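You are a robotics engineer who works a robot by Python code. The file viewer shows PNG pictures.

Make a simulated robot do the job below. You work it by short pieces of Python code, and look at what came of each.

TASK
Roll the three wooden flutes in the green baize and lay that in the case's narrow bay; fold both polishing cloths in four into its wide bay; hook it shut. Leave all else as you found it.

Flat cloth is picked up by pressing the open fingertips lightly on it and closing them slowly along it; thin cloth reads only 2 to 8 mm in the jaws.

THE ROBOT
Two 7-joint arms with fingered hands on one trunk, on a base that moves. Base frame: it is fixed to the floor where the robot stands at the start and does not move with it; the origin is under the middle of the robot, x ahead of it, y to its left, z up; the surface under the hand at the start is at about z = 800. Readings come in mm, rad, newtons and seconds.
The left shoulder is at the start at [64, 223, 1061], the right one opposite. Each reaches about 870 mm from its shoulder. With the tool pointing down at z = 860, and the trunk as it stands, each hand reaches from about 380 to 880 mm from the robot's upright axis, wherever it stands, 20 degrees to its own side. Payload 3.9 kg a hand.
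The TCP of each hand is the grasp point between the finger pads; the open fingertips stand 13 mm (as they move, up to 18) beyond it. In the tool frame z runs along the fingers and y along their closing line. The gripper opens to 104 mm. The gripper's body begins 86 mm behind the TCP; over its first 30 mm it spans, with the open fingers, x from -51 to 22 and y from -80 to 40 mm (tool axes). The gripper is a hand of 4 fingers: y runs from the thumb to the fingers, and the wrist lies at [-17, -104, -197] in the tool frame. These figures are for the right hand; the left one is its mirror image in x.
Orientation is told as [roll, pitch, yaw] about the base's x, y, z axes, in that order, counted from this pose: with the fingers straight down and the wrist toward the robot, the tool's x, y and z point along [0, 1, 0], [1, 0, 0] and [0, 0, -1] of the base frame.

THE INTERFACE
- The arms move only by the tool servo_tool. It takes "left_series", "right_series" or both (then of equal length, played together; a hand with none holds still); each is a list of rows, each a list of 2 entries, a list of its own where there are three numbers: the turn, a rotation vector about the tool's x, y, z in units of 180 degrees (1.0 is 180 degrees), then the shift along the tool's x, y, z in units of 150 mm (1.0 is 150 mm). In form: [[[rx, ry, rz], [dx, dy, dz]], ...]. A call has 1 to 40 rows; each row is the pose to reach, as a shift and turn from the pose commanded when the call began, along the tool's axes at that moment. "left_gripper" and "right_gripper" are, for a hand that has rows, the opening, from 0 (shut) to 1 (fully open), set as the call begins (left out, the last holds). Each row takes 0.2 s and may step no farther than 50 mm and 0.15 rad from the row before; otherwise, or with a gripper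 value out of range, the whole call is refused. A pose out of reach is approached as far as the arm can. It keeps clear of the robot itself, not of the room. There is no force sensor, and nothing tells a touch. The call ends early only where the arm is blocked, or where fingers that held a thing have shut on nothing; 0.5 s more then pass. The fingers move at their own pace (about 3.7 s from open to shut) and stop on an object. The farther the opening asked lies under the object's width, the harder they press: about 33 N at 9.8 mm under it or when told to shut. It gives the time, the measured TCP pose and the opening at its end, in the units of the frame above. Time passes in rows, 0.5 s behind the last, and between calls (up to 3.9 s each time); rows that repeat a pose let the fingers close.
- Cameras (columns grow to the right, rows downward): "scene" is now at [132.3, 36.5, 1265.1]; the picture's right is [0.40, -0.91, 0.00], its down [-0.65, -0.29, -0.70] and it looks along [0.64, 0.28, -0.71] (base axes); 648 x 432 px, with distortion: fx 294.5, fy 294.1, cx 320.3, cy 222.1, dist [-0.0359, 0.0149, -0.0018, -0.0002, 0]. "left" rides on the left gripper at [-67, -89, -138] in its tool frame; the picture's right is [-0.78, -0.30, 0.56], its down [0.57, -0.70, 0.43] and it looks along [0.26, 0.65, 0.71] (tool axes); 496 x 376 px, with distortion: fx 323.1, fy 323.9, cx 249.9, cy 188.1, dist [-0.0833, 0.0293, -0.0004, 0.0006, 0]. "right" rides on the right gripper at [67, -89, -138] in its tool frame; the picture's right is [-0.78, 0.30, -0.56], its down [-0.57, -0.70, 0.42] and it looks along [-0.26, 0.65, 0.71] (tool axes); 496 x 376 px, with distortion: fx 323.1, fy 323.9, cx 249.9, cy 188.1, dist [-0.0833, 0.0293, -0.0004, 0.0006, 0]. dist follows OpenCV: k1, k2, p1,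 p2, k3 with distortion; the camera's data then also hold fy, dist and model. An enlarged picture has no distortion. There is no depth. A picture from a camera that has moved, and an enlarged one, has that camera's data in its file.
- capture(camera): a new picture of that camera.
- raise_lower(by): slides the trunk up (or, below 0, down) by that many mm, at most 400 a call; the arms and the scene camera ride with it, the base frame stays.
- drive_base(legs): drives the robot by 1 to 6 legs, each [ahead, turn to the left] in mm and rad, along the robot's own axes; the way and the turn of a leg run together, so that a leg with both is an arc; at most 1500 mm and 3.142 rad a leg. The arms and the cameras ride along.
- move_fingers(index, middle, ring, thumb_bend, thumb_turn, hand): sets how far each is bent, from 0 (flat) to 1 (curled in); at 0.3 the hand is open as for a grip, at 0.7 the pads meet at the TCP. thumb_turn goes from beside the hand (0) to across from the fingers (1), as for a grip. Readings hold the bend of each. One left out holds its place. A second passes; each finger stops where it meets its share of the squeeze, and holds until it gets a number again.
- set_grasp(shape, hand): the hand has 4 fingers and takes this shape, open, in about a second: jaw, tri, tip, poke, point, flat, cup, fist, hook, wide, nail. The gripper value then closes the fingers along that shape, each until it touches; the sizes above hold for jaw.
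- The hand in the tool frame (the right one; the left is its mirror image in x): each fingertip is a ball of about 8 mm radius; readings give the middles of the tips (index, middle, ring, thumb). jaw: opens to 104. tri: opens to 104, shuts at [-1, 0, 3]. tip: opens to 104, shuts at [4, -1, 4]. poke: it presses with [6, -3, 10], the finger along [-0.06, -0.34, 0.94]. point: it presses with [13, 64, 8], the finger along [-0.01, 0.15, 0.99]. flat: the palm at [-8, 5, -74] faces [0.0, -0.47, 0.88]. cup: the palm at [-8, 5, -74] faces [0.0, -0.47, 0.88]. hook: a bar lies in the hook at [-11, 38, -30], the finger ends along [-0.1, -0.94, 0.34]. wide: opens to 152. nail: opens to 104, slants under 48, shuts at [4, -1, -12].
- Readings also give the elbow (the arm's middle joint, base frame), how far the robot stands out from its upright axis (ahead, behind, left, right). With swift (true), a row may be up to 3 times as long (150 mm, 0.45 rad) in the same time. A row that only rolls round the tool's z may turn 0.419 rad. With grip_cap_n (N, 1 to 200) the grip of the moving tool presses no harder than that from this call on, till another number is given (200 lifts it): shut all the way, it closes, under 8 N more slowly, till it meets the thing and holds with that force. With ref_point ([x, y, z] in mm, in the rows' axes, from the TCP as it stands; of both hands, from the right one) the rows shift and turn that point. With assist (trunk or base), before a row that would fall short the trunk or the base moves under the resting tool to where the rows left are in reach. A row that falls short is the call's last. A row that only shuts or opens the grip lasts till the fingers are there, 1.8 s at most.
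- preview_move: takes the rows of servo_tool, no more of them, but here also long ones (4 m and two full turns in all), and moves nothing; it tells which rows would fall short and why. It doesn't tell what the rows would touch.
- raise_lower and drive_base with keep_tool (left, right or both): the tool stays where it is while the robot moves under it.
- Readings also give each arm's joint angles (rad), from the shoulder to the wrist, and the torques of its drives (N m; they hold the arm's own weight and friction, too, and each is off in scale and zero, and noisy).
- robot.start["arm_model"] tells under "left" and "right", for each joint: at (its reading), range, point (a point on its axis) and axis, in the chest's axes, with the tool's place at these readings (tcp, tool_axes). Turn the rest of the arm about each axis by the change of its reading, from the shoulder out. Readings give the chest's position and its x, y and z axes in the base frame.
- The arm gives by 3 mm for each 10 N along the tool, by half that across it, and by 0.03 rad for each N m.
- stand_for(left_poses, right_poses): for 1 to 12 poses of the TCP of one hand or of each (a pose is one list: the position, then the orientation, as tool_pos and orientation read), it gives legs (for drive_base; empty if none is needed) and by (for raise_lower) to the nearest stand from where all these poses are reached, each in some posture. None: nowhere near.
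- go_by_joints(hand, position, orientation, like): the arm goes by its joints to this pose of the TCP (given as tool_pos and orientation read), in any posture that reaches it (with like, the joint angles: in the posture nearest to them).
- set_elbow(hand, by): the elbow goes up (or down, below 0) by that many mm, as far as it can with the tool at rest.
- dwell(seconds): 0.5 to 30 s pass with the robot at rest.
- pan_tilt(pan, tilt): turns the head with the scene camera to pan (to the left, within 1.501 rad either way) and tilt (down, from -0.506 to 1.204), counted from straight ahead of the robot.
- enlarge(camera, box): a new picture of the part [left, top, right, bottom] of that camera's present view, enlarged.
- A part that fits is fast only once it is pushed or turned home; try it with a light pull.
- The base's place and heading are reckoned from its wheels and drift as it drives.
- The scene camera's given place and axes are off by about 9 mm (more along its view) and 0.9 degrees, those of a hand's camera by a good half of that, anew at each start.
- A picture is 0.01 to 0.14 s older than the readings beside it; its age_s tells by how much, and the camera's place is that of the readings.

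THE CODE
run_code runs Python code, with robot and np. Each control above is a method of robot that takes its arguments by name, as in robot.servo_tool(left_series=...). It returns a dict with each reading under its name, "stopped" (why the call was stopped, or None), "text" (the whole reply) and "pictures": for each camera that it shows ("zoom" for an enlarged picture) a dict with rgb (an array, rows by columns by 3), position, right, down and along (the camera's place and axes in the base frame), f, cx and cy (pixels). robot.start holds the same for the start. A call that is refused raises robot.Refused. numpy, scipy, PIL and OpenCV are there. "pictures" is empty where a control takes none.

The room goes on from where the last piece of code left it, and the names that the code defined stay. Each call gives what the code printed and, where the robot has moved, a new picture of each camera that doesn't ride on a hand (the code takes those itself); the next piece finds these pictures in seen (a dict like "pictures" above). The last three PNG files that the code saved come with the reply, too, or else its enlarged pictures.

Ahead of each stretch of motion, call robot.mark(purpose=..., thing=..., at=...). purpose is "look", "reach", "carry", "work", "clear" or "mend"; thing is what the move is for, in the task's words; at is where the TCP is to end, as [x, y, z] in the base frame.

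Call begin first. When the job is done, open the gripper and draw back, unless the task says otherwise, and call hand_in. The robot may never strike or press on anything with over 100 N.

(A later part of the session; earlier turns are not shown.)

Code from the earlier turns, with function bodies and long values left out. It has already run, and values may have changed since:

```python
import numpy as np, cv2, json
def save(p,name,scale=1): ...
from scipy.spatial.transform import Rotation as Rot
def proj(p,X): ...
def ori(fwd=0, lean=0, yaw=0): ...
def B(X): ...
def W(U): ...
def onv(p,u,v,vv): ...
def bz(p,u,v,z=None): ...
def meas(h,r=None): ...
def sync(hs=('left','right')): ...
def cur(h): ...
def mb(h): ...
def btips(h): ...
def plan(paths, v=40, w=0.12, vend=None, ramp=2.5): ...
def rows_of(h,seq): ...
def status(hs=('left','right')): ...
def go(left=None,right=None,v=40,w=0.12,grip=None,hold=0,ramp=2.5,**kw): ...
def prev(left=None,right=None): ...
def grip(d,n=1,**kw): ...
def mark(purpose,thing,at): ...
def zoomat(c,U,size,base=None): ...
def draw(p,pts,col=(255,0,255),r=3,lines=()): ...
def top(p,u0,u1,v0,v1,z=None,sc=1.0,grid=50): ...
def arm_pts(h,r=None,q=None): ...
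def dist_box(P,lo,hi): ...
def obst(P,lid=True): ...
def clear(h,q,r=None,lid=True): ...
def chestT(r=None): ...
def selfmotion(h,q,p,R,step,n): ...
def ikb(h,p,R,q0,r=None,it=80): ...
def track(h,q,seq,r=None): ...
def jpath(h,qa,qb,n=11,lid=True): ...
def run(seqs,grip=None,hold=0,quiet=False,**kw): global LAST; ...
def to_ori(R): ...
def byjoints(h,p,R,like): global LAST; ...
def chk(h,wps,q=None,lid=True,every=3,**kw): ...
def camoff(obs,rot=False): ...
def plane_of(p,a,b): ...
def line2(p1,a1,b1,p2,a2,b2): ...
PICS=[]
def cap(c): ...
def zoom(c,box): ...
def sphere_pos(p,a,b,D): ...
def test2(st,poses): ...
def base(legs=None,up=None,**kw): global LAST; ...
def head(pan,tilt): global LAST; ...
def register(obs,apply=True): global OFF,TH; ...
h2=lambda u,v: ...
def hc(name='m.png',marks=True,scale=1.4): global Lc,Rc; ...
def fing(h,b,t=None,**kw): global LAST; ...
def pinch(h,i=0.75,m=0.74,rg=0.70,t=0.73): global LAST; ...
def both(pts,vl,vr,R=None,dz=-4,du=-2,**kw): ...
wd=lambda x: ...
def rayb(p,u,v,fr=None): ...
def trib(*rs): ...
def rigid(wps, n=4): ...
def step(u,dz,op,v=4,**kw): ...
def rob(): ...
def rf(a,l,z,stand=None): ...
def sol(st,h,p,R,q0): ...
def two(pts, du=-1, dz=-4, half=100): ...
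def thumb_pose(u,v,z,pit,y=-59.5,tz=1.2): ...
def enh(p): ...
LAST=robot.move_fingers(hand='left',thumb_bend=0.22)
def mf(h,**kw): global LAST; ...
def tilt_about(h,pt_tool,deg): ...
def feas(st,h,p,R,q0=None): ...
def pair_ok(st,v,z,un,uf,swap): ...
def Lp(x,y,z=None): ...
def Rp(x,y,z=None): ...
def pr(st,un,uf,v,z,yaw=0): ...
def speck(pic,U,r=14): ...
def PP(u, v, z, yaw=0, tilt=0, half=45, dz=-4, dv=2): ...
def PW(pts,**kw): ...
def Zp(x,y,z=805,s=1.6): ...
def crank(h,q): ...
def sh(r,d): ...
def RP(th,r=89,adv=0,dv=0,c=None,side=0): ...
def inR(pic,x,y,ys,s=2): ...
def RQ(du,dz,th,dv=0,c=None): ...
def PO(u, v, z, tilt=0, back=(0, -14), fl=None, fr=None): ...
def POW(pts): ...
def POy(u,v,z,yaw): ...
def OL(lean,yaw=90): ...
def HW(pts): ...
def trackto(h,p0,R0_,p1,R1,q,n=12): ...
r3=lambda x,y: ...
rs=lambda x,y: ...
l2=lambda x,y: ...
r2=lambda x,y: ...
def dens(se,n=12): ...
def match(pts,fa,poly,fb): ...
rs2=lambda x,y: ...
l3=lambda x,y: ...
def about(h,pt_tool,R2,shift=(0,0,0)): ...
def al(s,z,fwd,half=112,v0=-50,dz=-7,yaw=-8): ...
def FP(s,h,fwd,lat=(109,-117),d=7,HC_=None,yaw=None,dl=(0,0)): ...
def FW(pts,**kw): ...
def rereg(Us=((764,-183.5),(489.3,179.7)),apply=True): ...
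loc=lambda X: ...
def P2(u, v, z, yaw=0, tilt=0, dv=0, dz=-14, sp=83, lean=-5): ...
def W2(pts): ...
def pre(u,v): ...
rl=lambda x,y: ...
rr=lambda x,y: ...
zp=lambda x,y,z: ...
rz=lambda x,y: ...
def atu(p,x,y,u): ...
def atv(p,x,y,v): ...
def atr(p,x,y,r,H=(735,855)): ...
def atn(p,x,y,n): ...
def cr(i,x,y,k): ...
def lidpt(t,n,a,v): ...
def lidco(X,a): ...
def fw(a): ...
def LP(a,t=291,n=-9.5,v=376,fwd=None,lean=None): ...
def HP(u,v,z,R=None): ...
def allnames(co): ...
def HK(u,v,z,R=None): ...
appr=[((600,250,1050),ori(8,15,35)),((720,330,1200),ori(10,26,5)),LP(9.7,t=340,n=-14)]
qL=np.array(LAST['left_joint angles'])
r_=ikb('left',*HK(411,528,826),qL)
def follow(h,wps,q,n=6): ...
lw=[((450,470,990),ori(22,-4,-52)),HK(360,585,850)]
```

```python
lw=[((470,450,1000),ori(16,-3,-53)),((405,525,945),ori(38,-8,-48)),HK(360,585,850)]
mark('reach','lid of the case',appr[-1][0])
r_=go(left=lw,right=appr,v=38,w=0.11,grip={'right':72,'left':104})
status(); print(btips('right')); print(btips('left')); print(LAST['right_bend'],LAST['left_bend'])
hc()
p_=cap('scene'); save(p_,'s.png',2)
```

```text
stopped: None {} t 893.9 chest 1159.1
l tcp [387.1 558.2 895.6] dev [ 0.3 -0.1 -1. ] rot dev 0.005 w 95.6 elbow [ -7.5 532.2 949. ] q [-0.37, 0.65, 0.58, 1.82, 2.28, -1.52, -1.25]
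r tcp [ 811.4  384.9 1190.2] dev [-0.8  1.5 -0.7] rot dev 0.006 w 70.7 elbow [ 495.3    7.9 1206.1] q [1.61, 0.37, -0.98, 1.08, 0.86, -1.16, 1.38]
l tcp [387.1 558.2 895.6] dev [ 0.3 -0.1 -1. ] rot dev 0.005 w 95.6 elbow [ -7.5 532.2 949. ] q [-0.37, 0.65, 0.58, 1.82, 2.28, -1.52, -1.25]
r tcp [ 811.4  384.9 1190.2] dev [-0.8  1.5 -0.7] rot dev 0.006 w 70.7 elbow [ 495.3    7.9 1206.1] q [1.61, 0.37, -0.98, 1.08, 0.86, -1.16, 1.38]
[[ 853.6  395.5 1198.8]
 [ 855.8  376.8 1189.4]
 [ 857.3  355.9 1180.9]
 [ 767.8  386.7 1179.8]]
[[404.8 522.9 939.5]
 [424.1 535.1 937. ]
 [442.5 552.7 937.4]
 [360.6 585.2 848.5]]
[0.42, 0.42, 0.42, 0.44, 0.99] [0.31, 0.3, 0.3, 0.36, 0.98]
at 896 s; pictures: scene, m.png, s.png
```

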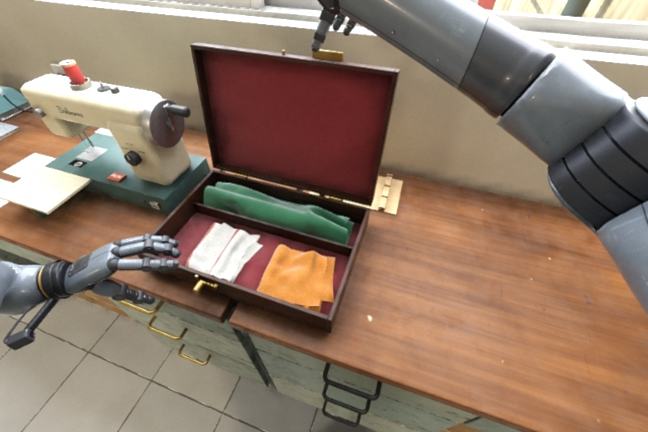

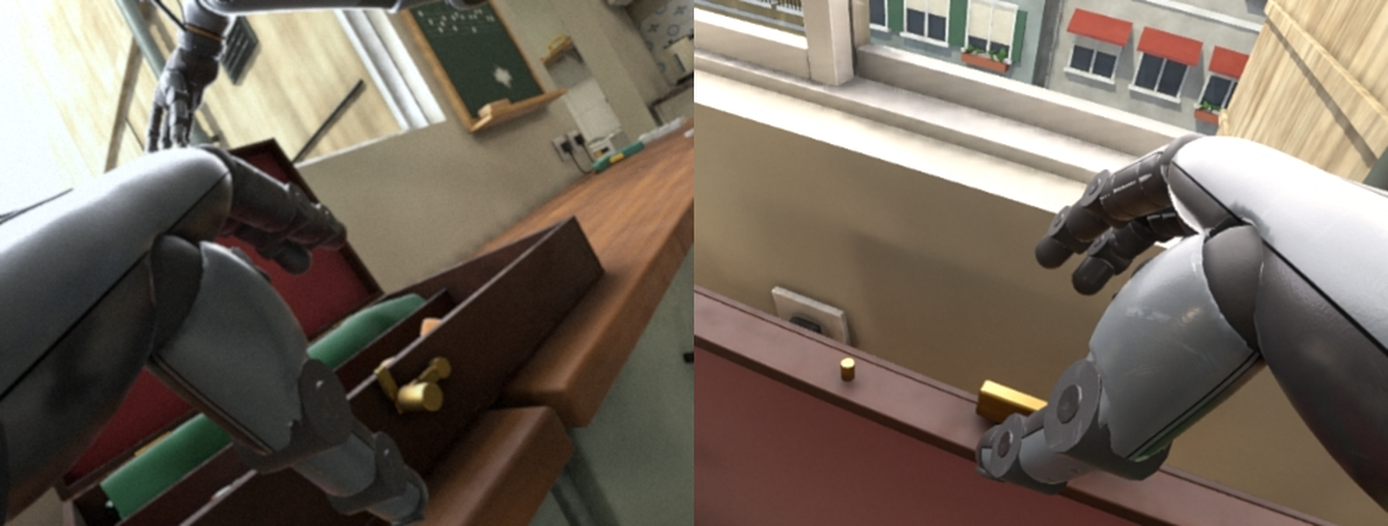

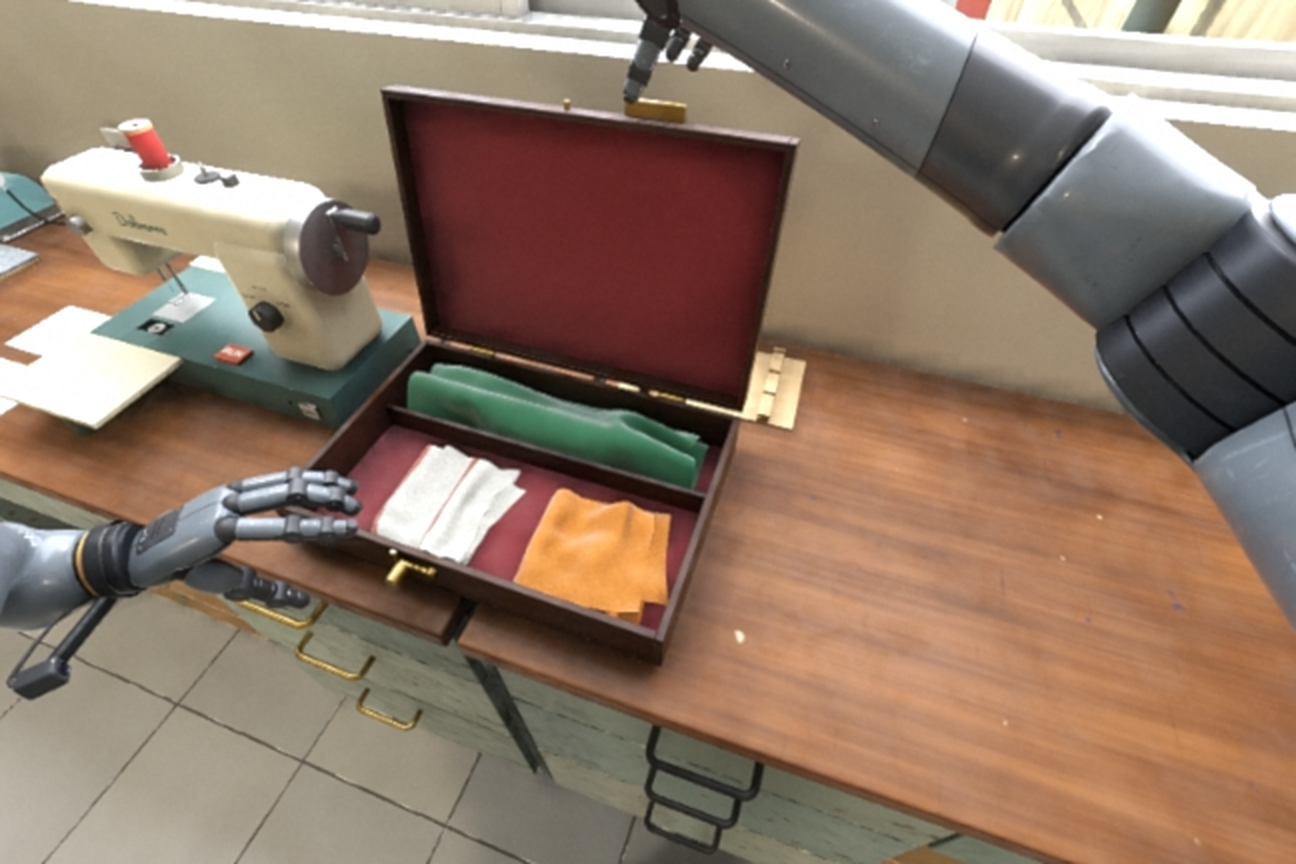

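```python
from PIL import Image, ImageDraw
def overlay(p,pts,name,scale=2,lines=()):
    im=Image.fromarray(p['rgb']).resize((int(p['rgb'].shape[1]*scale),int(p['rgb'].shape[0]*scale)),Image.LANCZOS); d=ImageDraw.Draw(im)
    for X in pts:
        x_,y_=(np.array(proj(p,W(X))).ravel()[:2]+.5)*scale; d.ellipse([x_-3,y_-3,x_+3,y_+3],outline=(0,255,255))
    for A_,B_ in lines:
        P_=[tuple((np.array(proj(p,W(np.array(A_,float)*(1-s_)+np.array(B_,float)*s_))).ravel()[:2]+.5)*scale) for s_ in np.linspace(0,1,12)]; d.line(P_,fill=(0,255,0))
    im.save(name)
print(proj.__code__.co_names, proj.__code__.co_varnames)
Rc=cap('right')
a_=9.7
overlay(Rc,[lidpt(305,12,a_,467),lidpt(296,12,a_,467),lidpt(310.5,19,a_,410),lidpt(296,19,a_,410)]+list(btips('right')),'o.png',2.4,
        lines=[(lidpt(296,0,a_,300),lidpt(296,0,a_,560)),(lidpt(296,30,a_,300),lidpt(296,30,a_,560))])
```

```text
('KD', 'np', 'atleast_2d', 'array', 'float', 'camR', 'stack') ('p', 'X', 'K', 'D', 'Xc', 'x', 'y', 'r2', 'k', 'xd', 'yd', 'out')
at 898 s; pictures: o.png
```

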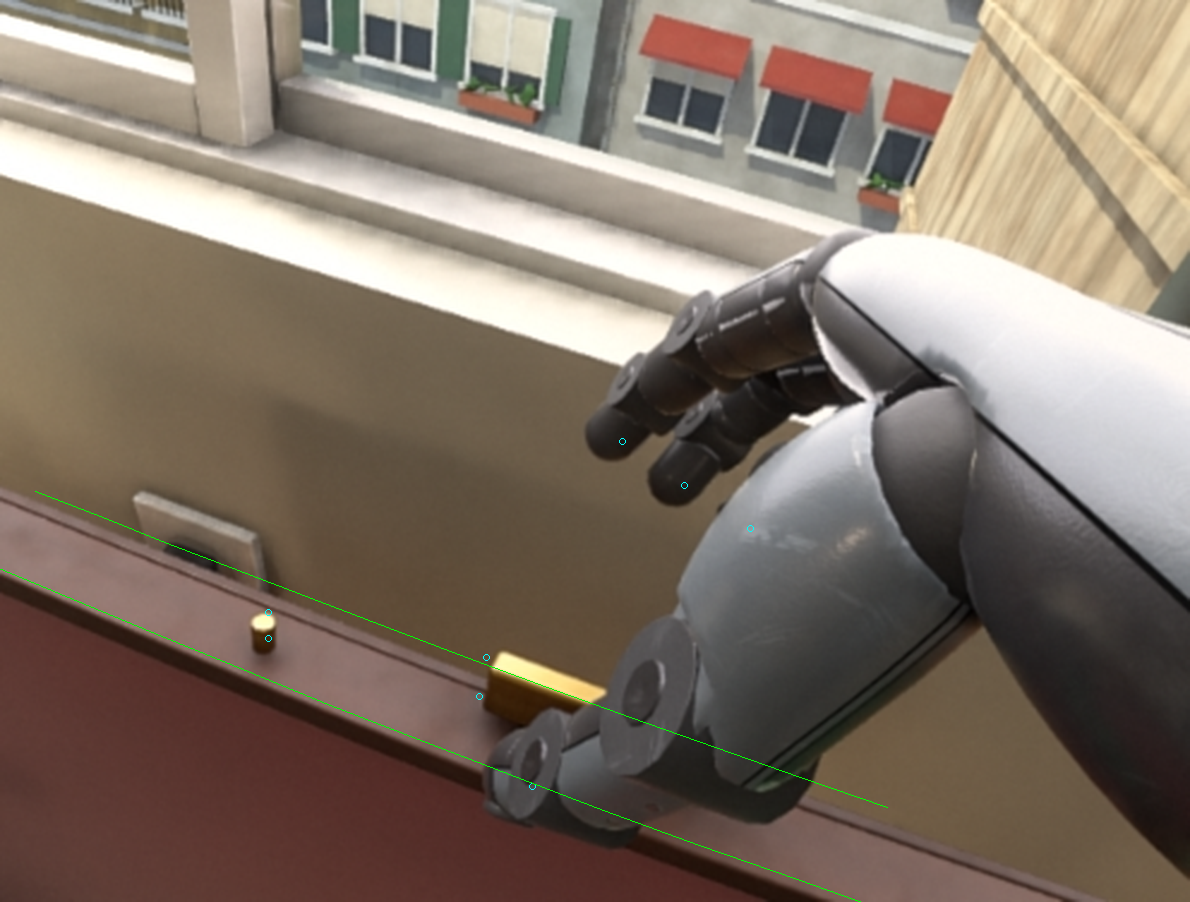

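```python
mark('reach','lid of the case',LP(9.7,n=-11)[0])
r_=go(left=[HK(330,590,852)],right=[LP(9.7,n=-11)],v=18,w=0.1)
status(); print(btips('right')); print([np.round(lidco(X,9.7),1) for X in btips('right')]); print(btips('left'))
hc()
z_=zoomat('scene',(790,390,1150),130); save(z_,'z1.png',1)
```

```text
stopped: None {} t 900.3 chest 1156.2
l tcp [356.2 563.4 898.2] dev [-0.7  0.1 -0.4] rot dev 0.003 w 95.6 elbow [-27.4 524.5 951. ] q [-0.44, 0.64, 0.64, 1.85, 2.32, -1.57, -1.25]
r tcp [ 806.2  384.9 1141.5] dev [-0.7  1.5 -0.6] rot dev 0.003 w 70.7 elbow [ 500.4   -7.7 1179.1] q [1.53, 0.4, -1.03, 1.18, 0.8, -1.12, 1.47]
l tcp [356.2 563.4 898.2] dev [-0.7  0.1 -0.4] rot dev 0.003 w 95.6 elbow [-27.4 524.5 951. ] q [-0.44, 0.64, 0.64, 1.85, 2.32, -1.57, -1.25]
r tcp [ 806.2  384.9 1141.5] dev [-0.7  1.5 -0.6] rot dev 0.003 w 70.7 elbow [ 500.4   -7.7 1179.1] q [1.53, 0.4, -1.03, 1.18, 0.8, -1.12, 1.47]
[[ 848.3  395.6 1150.4]
 [ 850.6  376.9 1140.9]
 [ 852.2  356.1 1132.4]
 [ 762.6  386.6 1130.9]]
[array([310.2,  61.9, 395.6]), array([301.3,  65.8, 376.9]), array([293.2,  68.8, 356.1]), array([276.6, -19.3, 386.6])]
[[374.  528.  941.9]
 [393.2 540.2 939.5]
 [411.6 557.8 939.9]
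 [329.6 590.6 851.2]]
at 903 s; pictures: scene, m.png, z1.png
```

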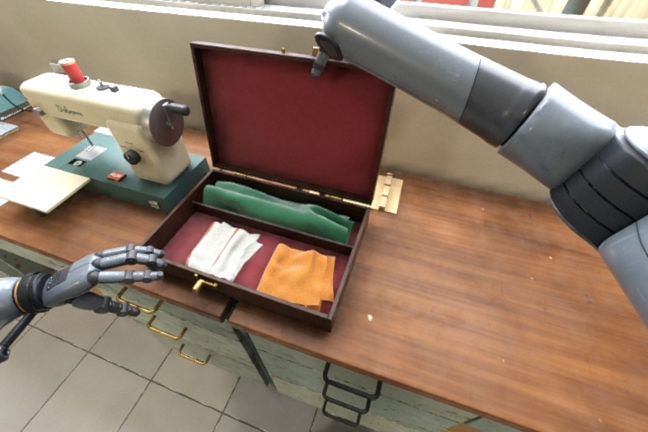

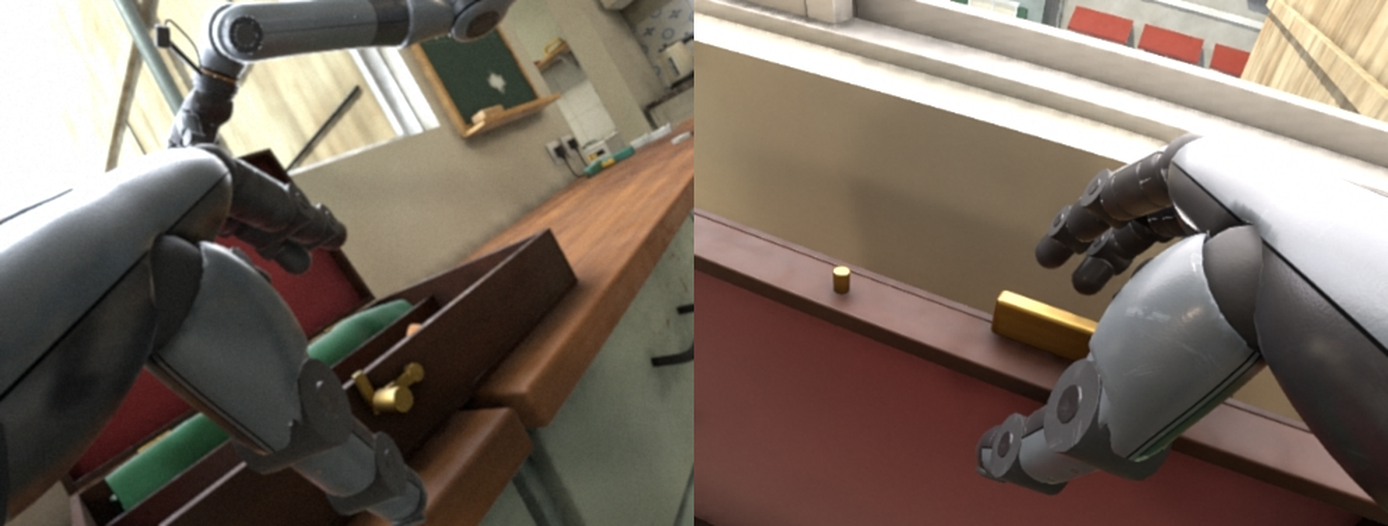

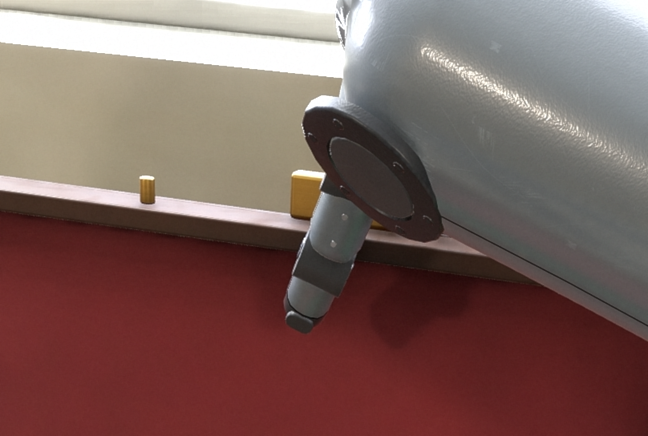

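```python
mark('work','lid of the case',LP(-30,t=288)[0])
s1=plan({'right':[LP(9.7,t=283,n=-11)]},v=2.0,w=0.1)
print(type(s1),len(s1['right']))
r_=go(right=[LP(9.2,t=283,n=-11)],v=2.5,grip={'right':40})
print(LAST['right_bend'],LAST['right_width'],[np.round(lidco(X,9.7),1) for X in btips('right')])
r_=go(right=[LP(0,t=284),LP(-10,t=285),LP(-20,t=286),LP(-30,t=288)],v=16,w=0.1)
status(('right',)); print(LAST['right_bend'],LAST['right_width'],[np.round(lidco(X,-30),1) for X in btips('right')])
hc()
p_=cap('scene'); save(p_,'s.png',2)
```

```text
<class 'dict'> 6
stopped: None {} t 905.4 chest 1156.1
r tcp [ 802.7  385.2 1134.6] dev [-0.5  1.9 -0. ] rot dev 0.004 w 40.7 elbow [ 500.2  -10.8 1174. ] q [1.51, 0.41, -1.03, 1.21, 0.78, -1.12, 1.48]
[0.55, 0.54, 0.55, 0.53, 1.0] 40.7 [array([296.7,  46.7, 394.8]), array([289. ,  48.7, 377.2]), array([282. ,  51. , 357.1]), array([274.8,  -6.7, 387. ])]
stopped: None {} t 908.8 chest 1159.6
r tcp [ 615.7  384.9 1104.5] dev [-0.6  1.6  0.5] rot dev 0.006 w 40.6 elbow [ 501.5  -56.8 1131.2] q [1.33, 0.52, -1.15, 1.96, 0.37, -1.51, 1.92]
r tcp [ 615.7  384.9 1104.5] dev [-0.6  1.6  0.5] rot dev 0.006 w 40.6 elbow [ 501.5  -56.8 1131.2] q [1.33, 0.52, -1.15, 1.96, 0.37, -1.51, 1.92]
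[0.55, 0.54, 0.55, 0.53, 1.0] 40.6 [array([270.6,  49.8, 394.4]), array([262.9,  47.6, 376.8]), array([255.7,  46. , 356.7]), array([278.3,  -7.5, 386.8])]
at 911 s; pictures: scene, m.png, s.png
```

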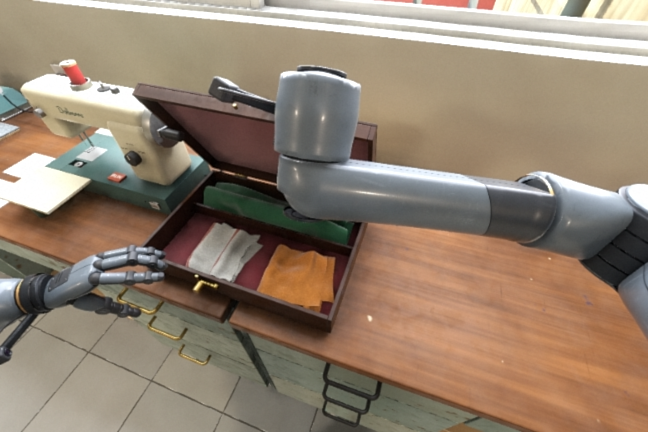

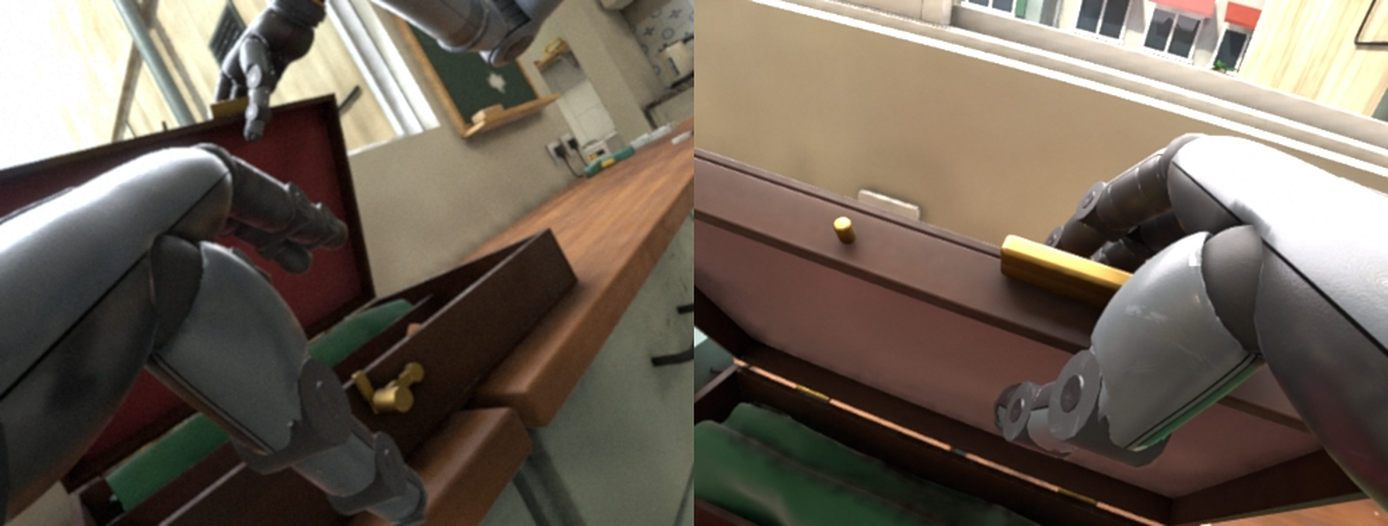

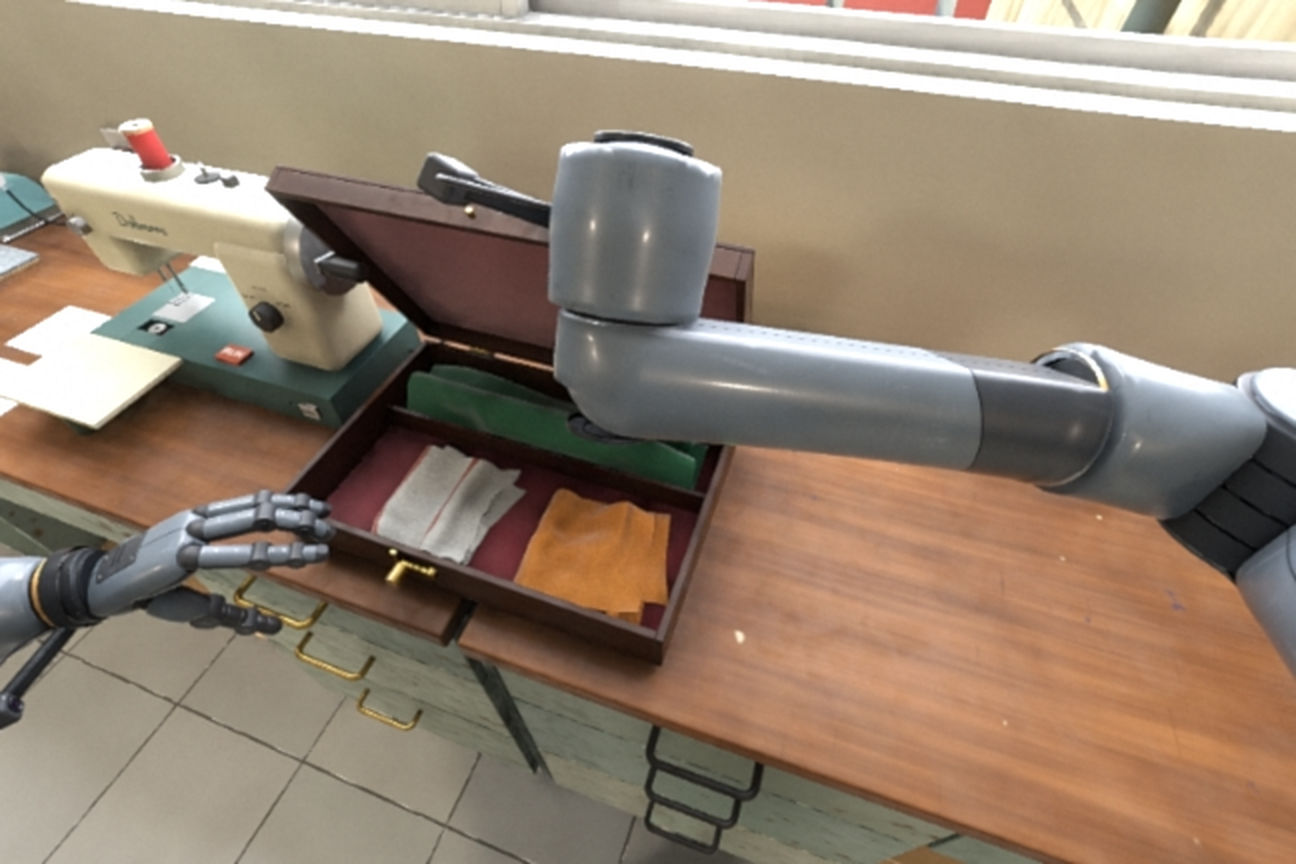

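```python
z_=zoom('scene',[115,75,235,155]); save(z_,'z1.png',2); ZC1=z_
z_=zoom('scene',[140,112,200,152]); save(z_,'z2.png',2); ZC2=z_
print(type(PICS),len(PICS)); 
print(LAST['right_joint torques'])
try:
    print([ (k if isinstance(PICS,dict) else i) for i,k in enumerate(PICS)][-20:])
except Exception as e: print(e)
```

```text
<class 'list'> 1029
[14.4, 2.42, 9.73, 0.69, -1.36, 0.19, -0.06]
[1009, 1010, 1011, 1012, 1013, 1014, 1015, 1016, 1017, 1018, 1019, 1020, 1021, 1022, 1023, 1024, 1025, 1026, 1027, 1028]
at 914 s; pictures: z1.png, z2.png
```

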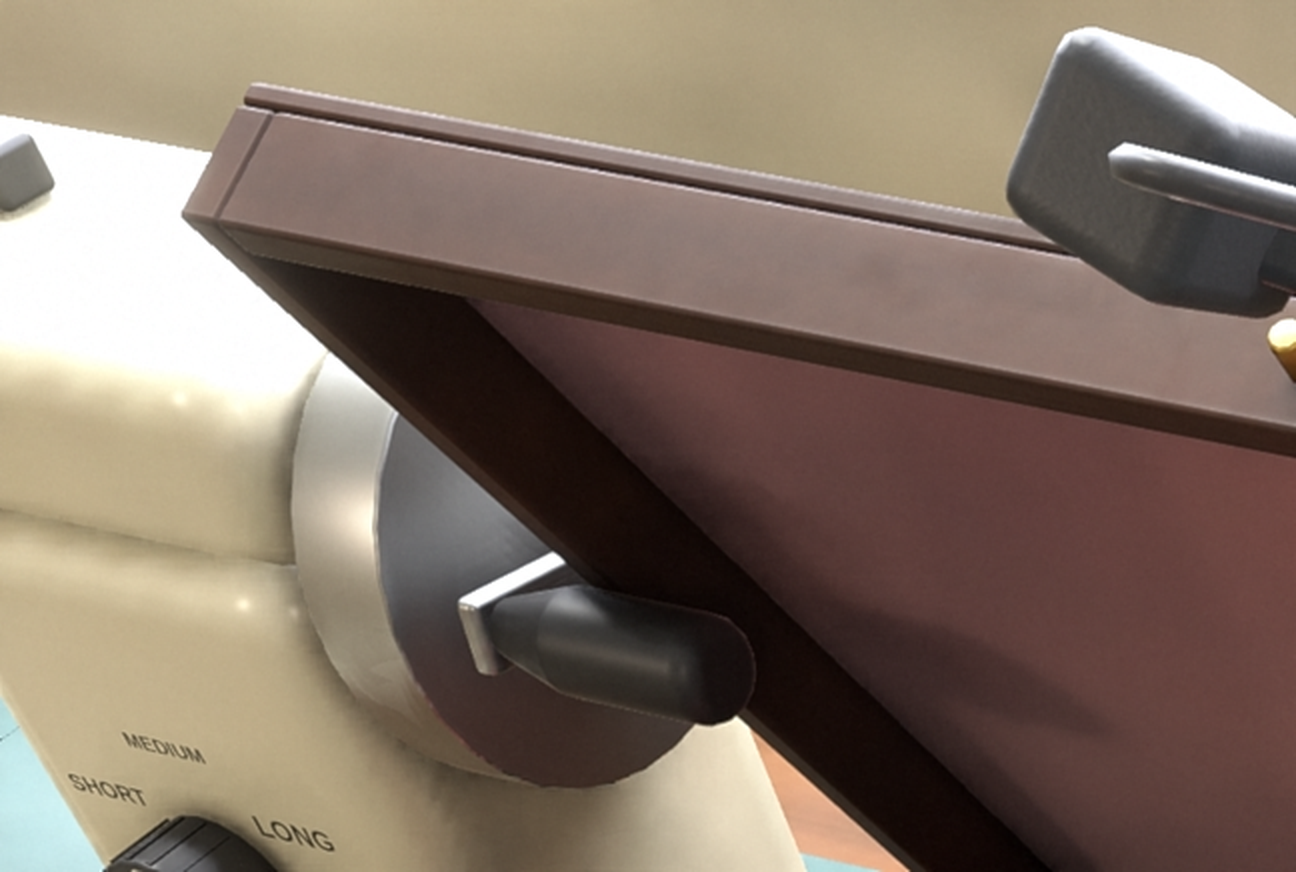

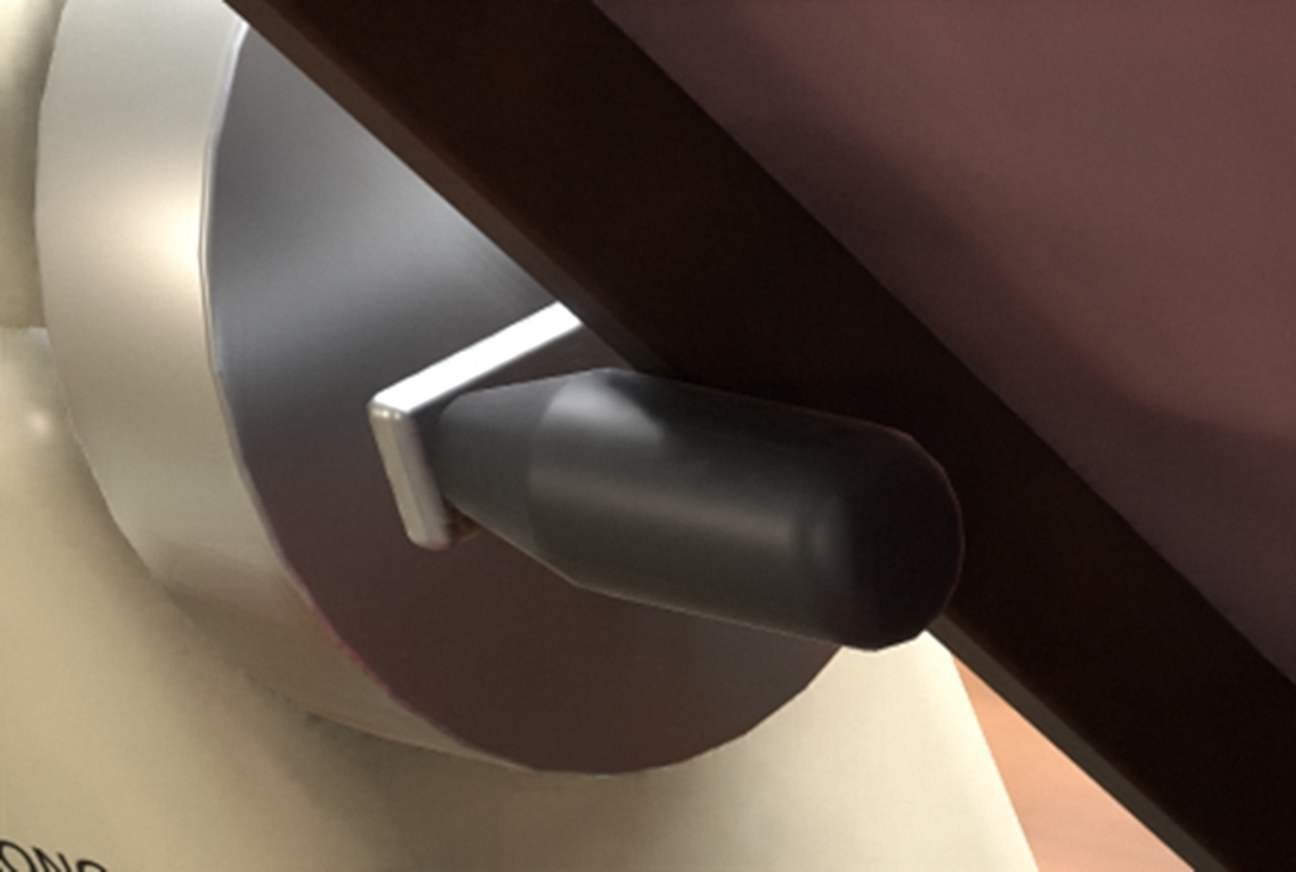

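```python
idx=[i for i,p_ in enumerate(PICS) if p_.get('cam')=='scene' and p_['rgb'].shape[:2]==(432,648) and abs(p_['f']-294.5)<1]
print(len(idx),idx[:40])
p0_=robot.start['pictures']['scene']
Image.fromarray(p0_['rgb']).resize((1296,864),Image.LANCZOS).save('s0.png')
print({k:np.round(v,2) for k,v in p0_.items() if k in('position','along')})
# which earlier pictures show the wheel, and how large
out=[]
for i,p_ in enumerate(PICS):
    try:
        X=W((690,680,1030)); d=X-np.array(p_['position']); zc=d@np.array(p_['along'])
        if zc<50: continue
        x_,y_=np.array(proj(p_,X)).ravel()[:2]; Hh_,Ww_=p_['rgb'].shape[:2]
        if 15<x_<Ww_-15 and 15<y_<Hh_-15 and zc/np.linalg.norm(d)>0.6: out.append((i,p_.get('cam'),round(p_['f']/zc,2),np.round(B(np.array(p_['position']))).astype(int).tolist()))
    except Exception as e: pass
print(len(out)); print(out[:25]); print(sorted(out,key=lambda o:-o[2])[:15])
```

```text
260 [4, 8, 12, 16, 23, 27, 30, 33, 38, 43, 49, 51, 53, 66, 70, 77, 80, 88, 92, 97, 102, 106, 114, 118, 126, 130, 134, 138, 142, 152, 156, 160, 166, 170, 174, 181, 185, 189, 190, 195]
{'position': array([ 132.3,   36.5, 1265.1]), 'along': array([ 0.6,  0.3, -0.7])}
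102
[(56, 'left', np.float64(0.76), [475, 232, 1156]), (190, 'scene', np.float64(0.39), [193, 105, 1363]), (193, 'scene', np.float64(2.79), [193, 105, 1363]), (195, 'scene', np.float64(0.39), [193, 105, 1363]), (198, 'scene', np.float64(0.39), [193, 105, 1363]), (206, 'scene', np.float64(0.39), [188, 103, 1363]), (219, 'scene', np.float64(0.39), [193, 105, 1362]), (225, 'scene', np.float64(0.39), [193, 105, 1362]), (227, 'left', np.float64(0.99), [422, 341, 1064]), (527, 'scene', np.float64(0.53), [240, 129, 1363]), (528, 'scene', np.float64(0.53), [240, 129, 1363]), (534, 'scene', np.float64(0.42), [213, 224, 1363]), (536, 'right', np.float64(0.73), [413, 339, 1237]), (537, 'scene', np.float64(0.42), [212, 224, 1363]), (539, 'scene', np.float64(0.42), [212, 224, 1363]), (541, 'scene', np.float64(0.42), [212, 224, 1363]), (543, 'scene', np.float64(0.42), [212, 224, 1363]), (545, 'scene', np.float64(0.42), [212, 224, 1362]), (549, 'scene', np.float64(0.42), [212, 224, 1364]), (553, 'scene', np.float64(0.42), [212, 224, 1364]), (554, 'scene', np.float64(1.69), [212, 224, 1364]), (555, 'scene', np.float64(0.42), [212, 224, 1363]), (561, 'scene', np.float64(0.42), [212, 224, 1363]), (571, 'scene', np.float64(0.42), [211, 223, 1363]), (575, 'scene', np.float64(0.42), [211, 224, 1364])]
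[(1028, 'scene', np.float64(4.82), [230, 189, 1359]), (193, 'scene', np.float64(2.79), [193, 105, 1363]), (1027, 'scene', np.float64(2.41), [230, 189, 1359]), (554, 'scene', np.float64(1.69), [212, 224, 1364]), (657, 'right', np.float64(1.33), [405, 328, 1224]), (644, 'right', np.float64(1.24), [384, 324, 1080]), (646, 'right', np.float64(1.24), [384, 324, 1080]), (658, 'right', np.float64(1.14), [381, 328, 1161]), (660, 'right', np.float64(1.14), [381, 328, 1161]), (227, 'left', np.float64(0.99), [422, 341, 1064]), (629, 'right', np.float64(0.9), [409, 398, 1177]), (686, 'right', np.float64(0.8), [425, 256, 1114]), (56, 'left', np.float64(0.76), [475, 232, 1156]), (536, 'right', np.float64(0.73), [413, 339, 1237]), (650, 'right', np.float64(0.73), [405, 328, 1224])]
at 914 s; pictures: s0.png
```

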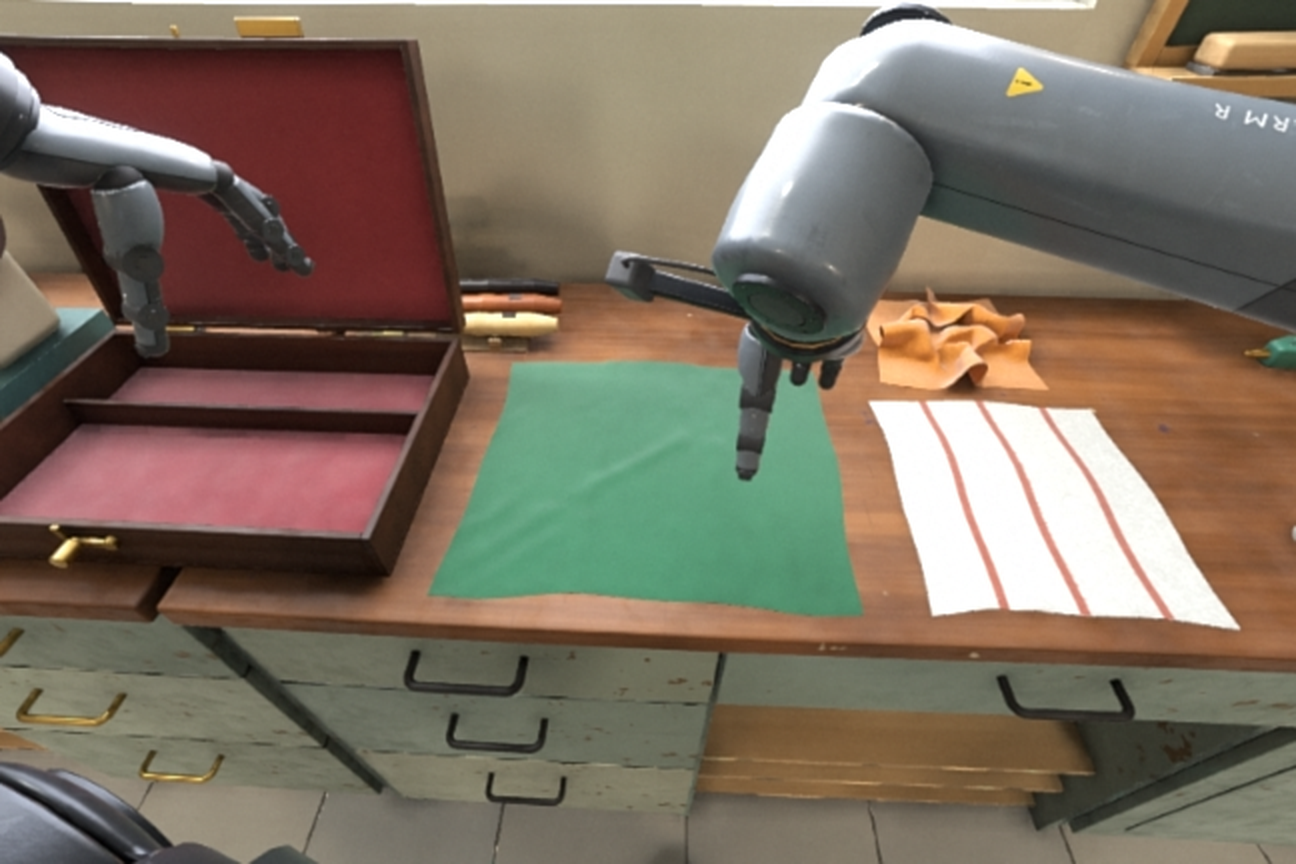

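```python
def tile(ids,name,cols=2,w=648):
    ims=[Image.fromarray(PICS[i]['rgb']).resize((w,int(w*PICS[i]['rgb'].shape[0]/PICS[i]['rgb'].shape[1])),Image.LANCZOS) for i in ids]
    hh=max(i.height for i in ims); M=Image.new('RGB',(w*cols,hh*((len(ims)+cols-1)//cols)))
    for k,im in enumerate(ims):
        ImageDraw.Draw(im).text((5,5),str(ids[k]),fill=(0,255,255)); M.paste(im,((k%cols)*w,(k//cols)*hh))
    M.save(name)
tile([56,193,227,554],'t1.png')
tile([657,644,629,686],'t2.png')
print([(i,PICS[i].get('cam'),round(PICS[i]['f'])) for i in range(1005,len(PICS))])
```

```text
[(1005, 'scene', 4521), (1006, 'right', 1122), (1007, 'left', 786), (1008, 'scene', 294), (1009, 'scene', 294), (1010, 'scene', 3719), (1011, 'scene', 294), (1012, 'scene', 294), (1013, 'scene', 1699), (1014, 'scene', 294), (1015, 'scene', 1567), (1016, 'left', 323), (1017, 'right', 323), (1018, 'scene', 294), (1019, 'right', 323), (1020, 'left', 323), (1021, 'right', 323), (1022, 'scene', 294), (1023, 'scene', 1441), (1024, 'left', 323), (1025, 'right', 323), (1026, 'scene', 294), (1027, 'scene', 1550), (1028, 'scene', 3098)]
at 914 s; pictures: t1.png, t2.png
```

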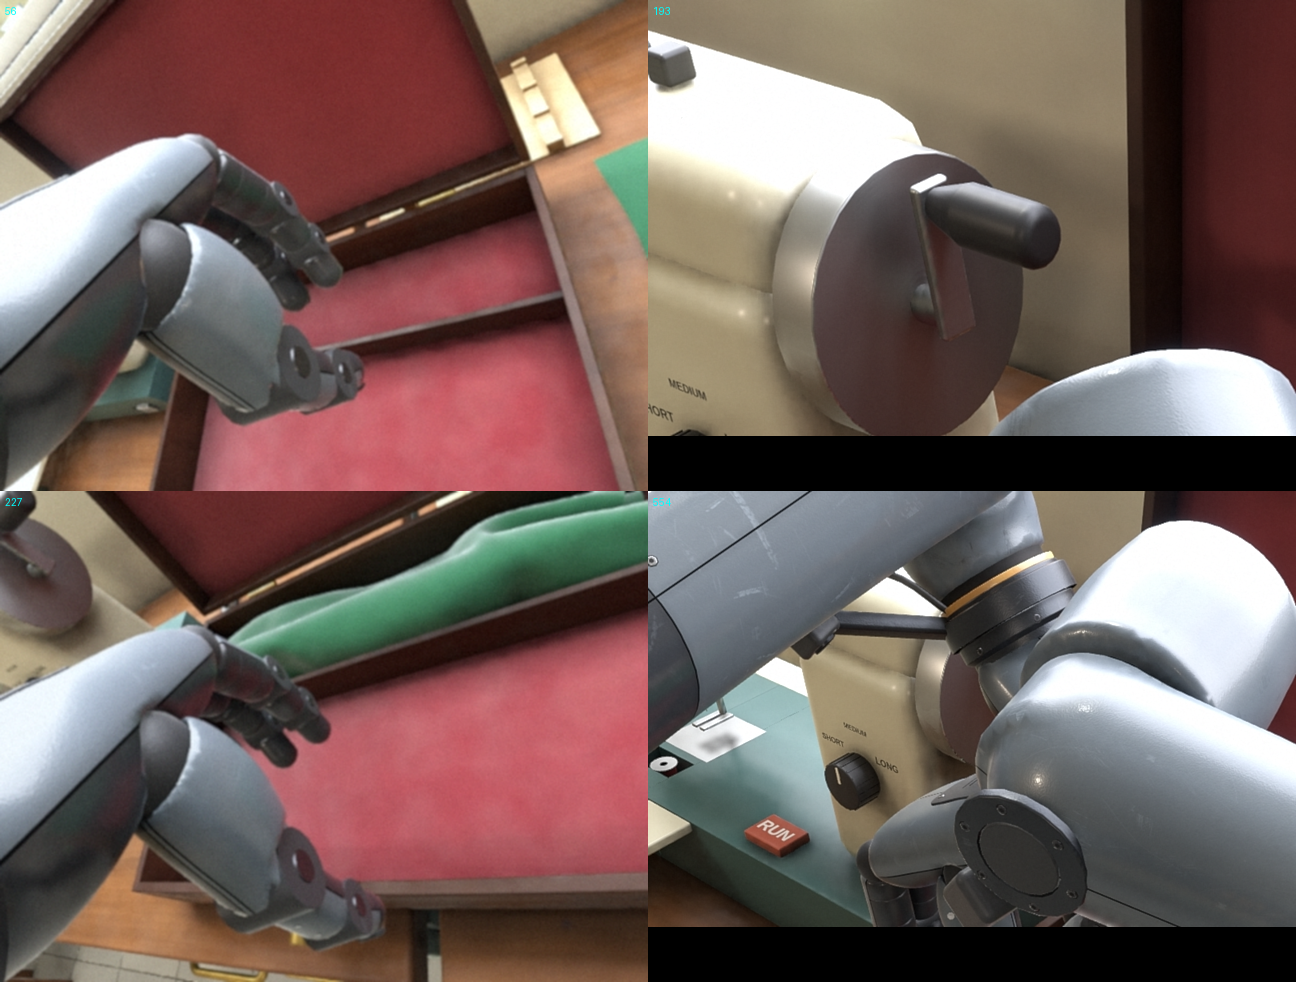

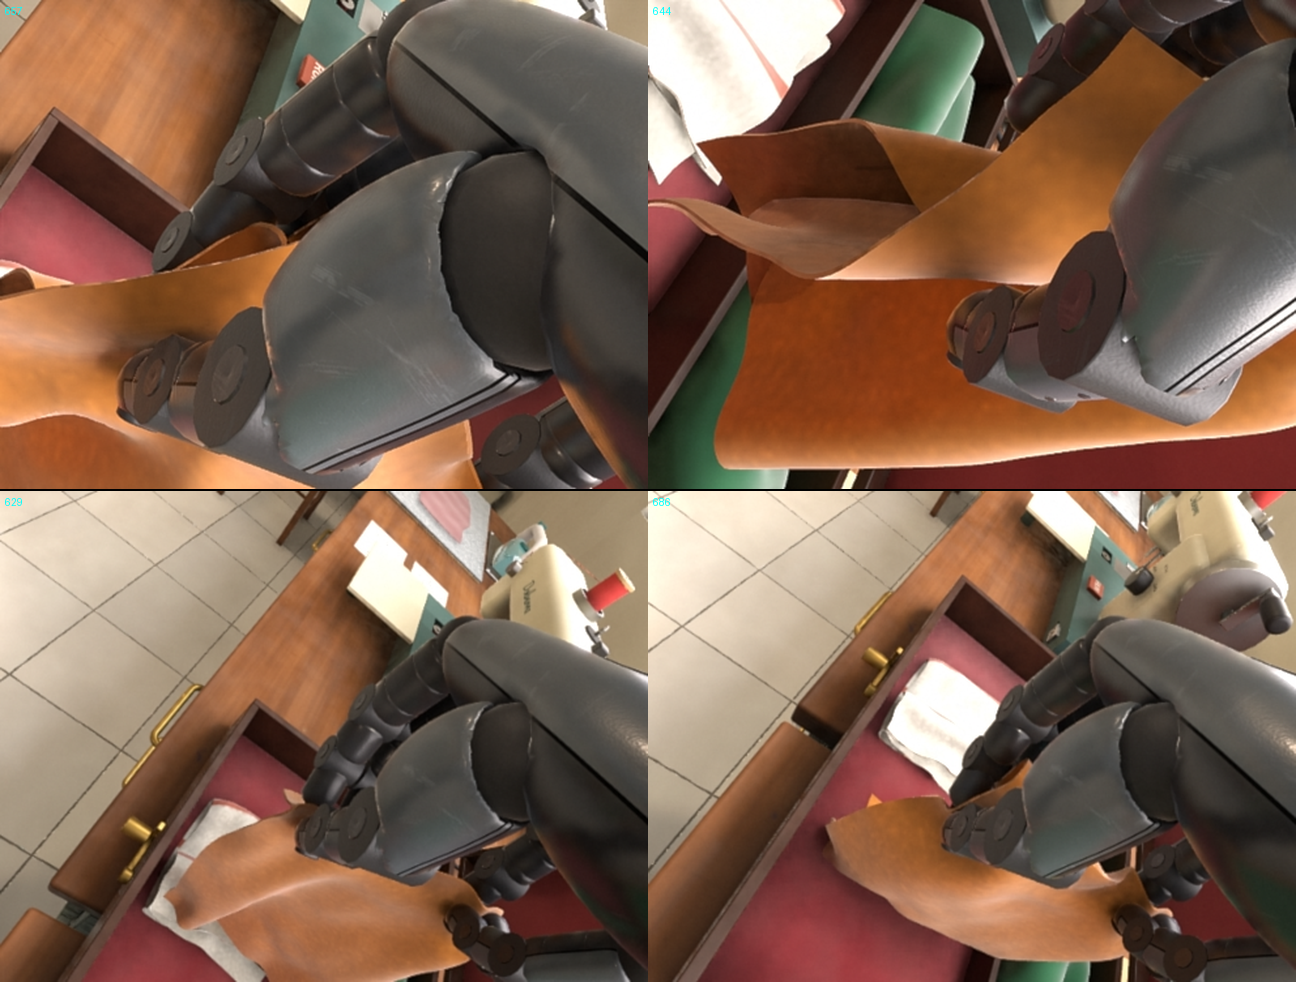

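```python
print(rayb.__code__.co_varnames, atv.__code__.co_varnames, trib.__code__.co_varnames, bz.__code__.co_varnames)
def half(x,y): return ((x+.5)/2-.5,(y+.5)/2-.5)
# lid front-left corners in ZC1 (shown x2)
for nm,px in (('rim corner',(183,215)),('top corner',(250,85))):
    X=atv(ZC1,half(*px),678); print(nm,np.round(X,1),np.round(lidco(X,-30),1), np.degrees(np.arctan2(X[0]-735,X[2]-855)), np.hypot(X[0]-735,X[2]-855))
for px in ((560,555),(745,715),(912,868)):
    X=atv(ZC1,half(*px),678); print('side rim',np.round(X,1),np.degrees(np.arctan2(X[0]-735,X[2]-855)), np.hypot(X[0]-735,X[2]-855))
save(PICS[193],'z1.png',2)
Image.fromarray(PICS[1014]['rgb'][70:190,100:230]).resize((1040,960),Image.LANCZOS).save('z2.png')
z_=zoom('scene',[40,50,220,170]); save(z_,'z3.png',2); ZC3=z_
```

```text
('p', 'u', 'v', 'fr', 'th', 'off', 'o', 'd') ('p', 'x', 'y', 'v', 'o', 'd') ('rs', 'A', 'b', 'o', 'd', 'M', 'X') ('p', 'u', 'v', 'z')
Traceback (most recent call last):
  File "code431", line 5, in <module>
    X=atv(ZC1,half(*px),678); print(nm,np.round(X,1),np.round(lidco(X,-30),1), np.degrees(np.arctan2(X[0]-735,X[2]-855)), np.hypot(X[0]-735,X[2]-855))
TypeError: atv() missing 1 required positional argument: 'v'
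at 914 s; pictures: none, as the robot has not moved
```

```python
for nm,px in (('rim corner',(183,215)),('top corner',(250,85))):
    X=atv(ZC1,*half(*px),678); print(nm,np.round(X,1),np.round(lidco(X,-30),1), np.degrees(np.arctan2(X[0]-735,X[2]-855)), np.hypot(X[0]-735,X[2]-855))
for px in ((560,555),(745,715),(912,868)):
    X=atv(ZC1,*half(*px),678); print('side rim',np.round(X,1),np.degrees(np.arctan2(X[0]-735,X[2]-855)), np.hypot(X[0]-735,X[2]-855))
save(PICS[193],'z1.png',2)
Image.fromarray(PICS[1014]['rgb'][70:190,100:230]).resize((1040,960),Image.LANCZOS).save('z2.png')
z_=zoom('scene',[40,50,220,170]); save(z_,'z3.png',2); ZC3=z_
```

```text
rim corner [ 600.8  678.  1121.8] [298.2  17.2 678. ] -26.70232741518196 298.6500962665172
top corner [ 624.   678.  1133.8] [296.9  43.3 678. ] -21.70922576222181 300.08405489129206
side rim [ 643.8  678.  1035.5] -26.805788329799803 202.23177297348704
side rim [671.8 678.  982.2] -26.42072961955534 142.0354885231153
side rim [701.  678.  922.8] -26.632616923486296 75.8474785342268
at 916 s; pictures: z1.png, z2.png, z3.png
```

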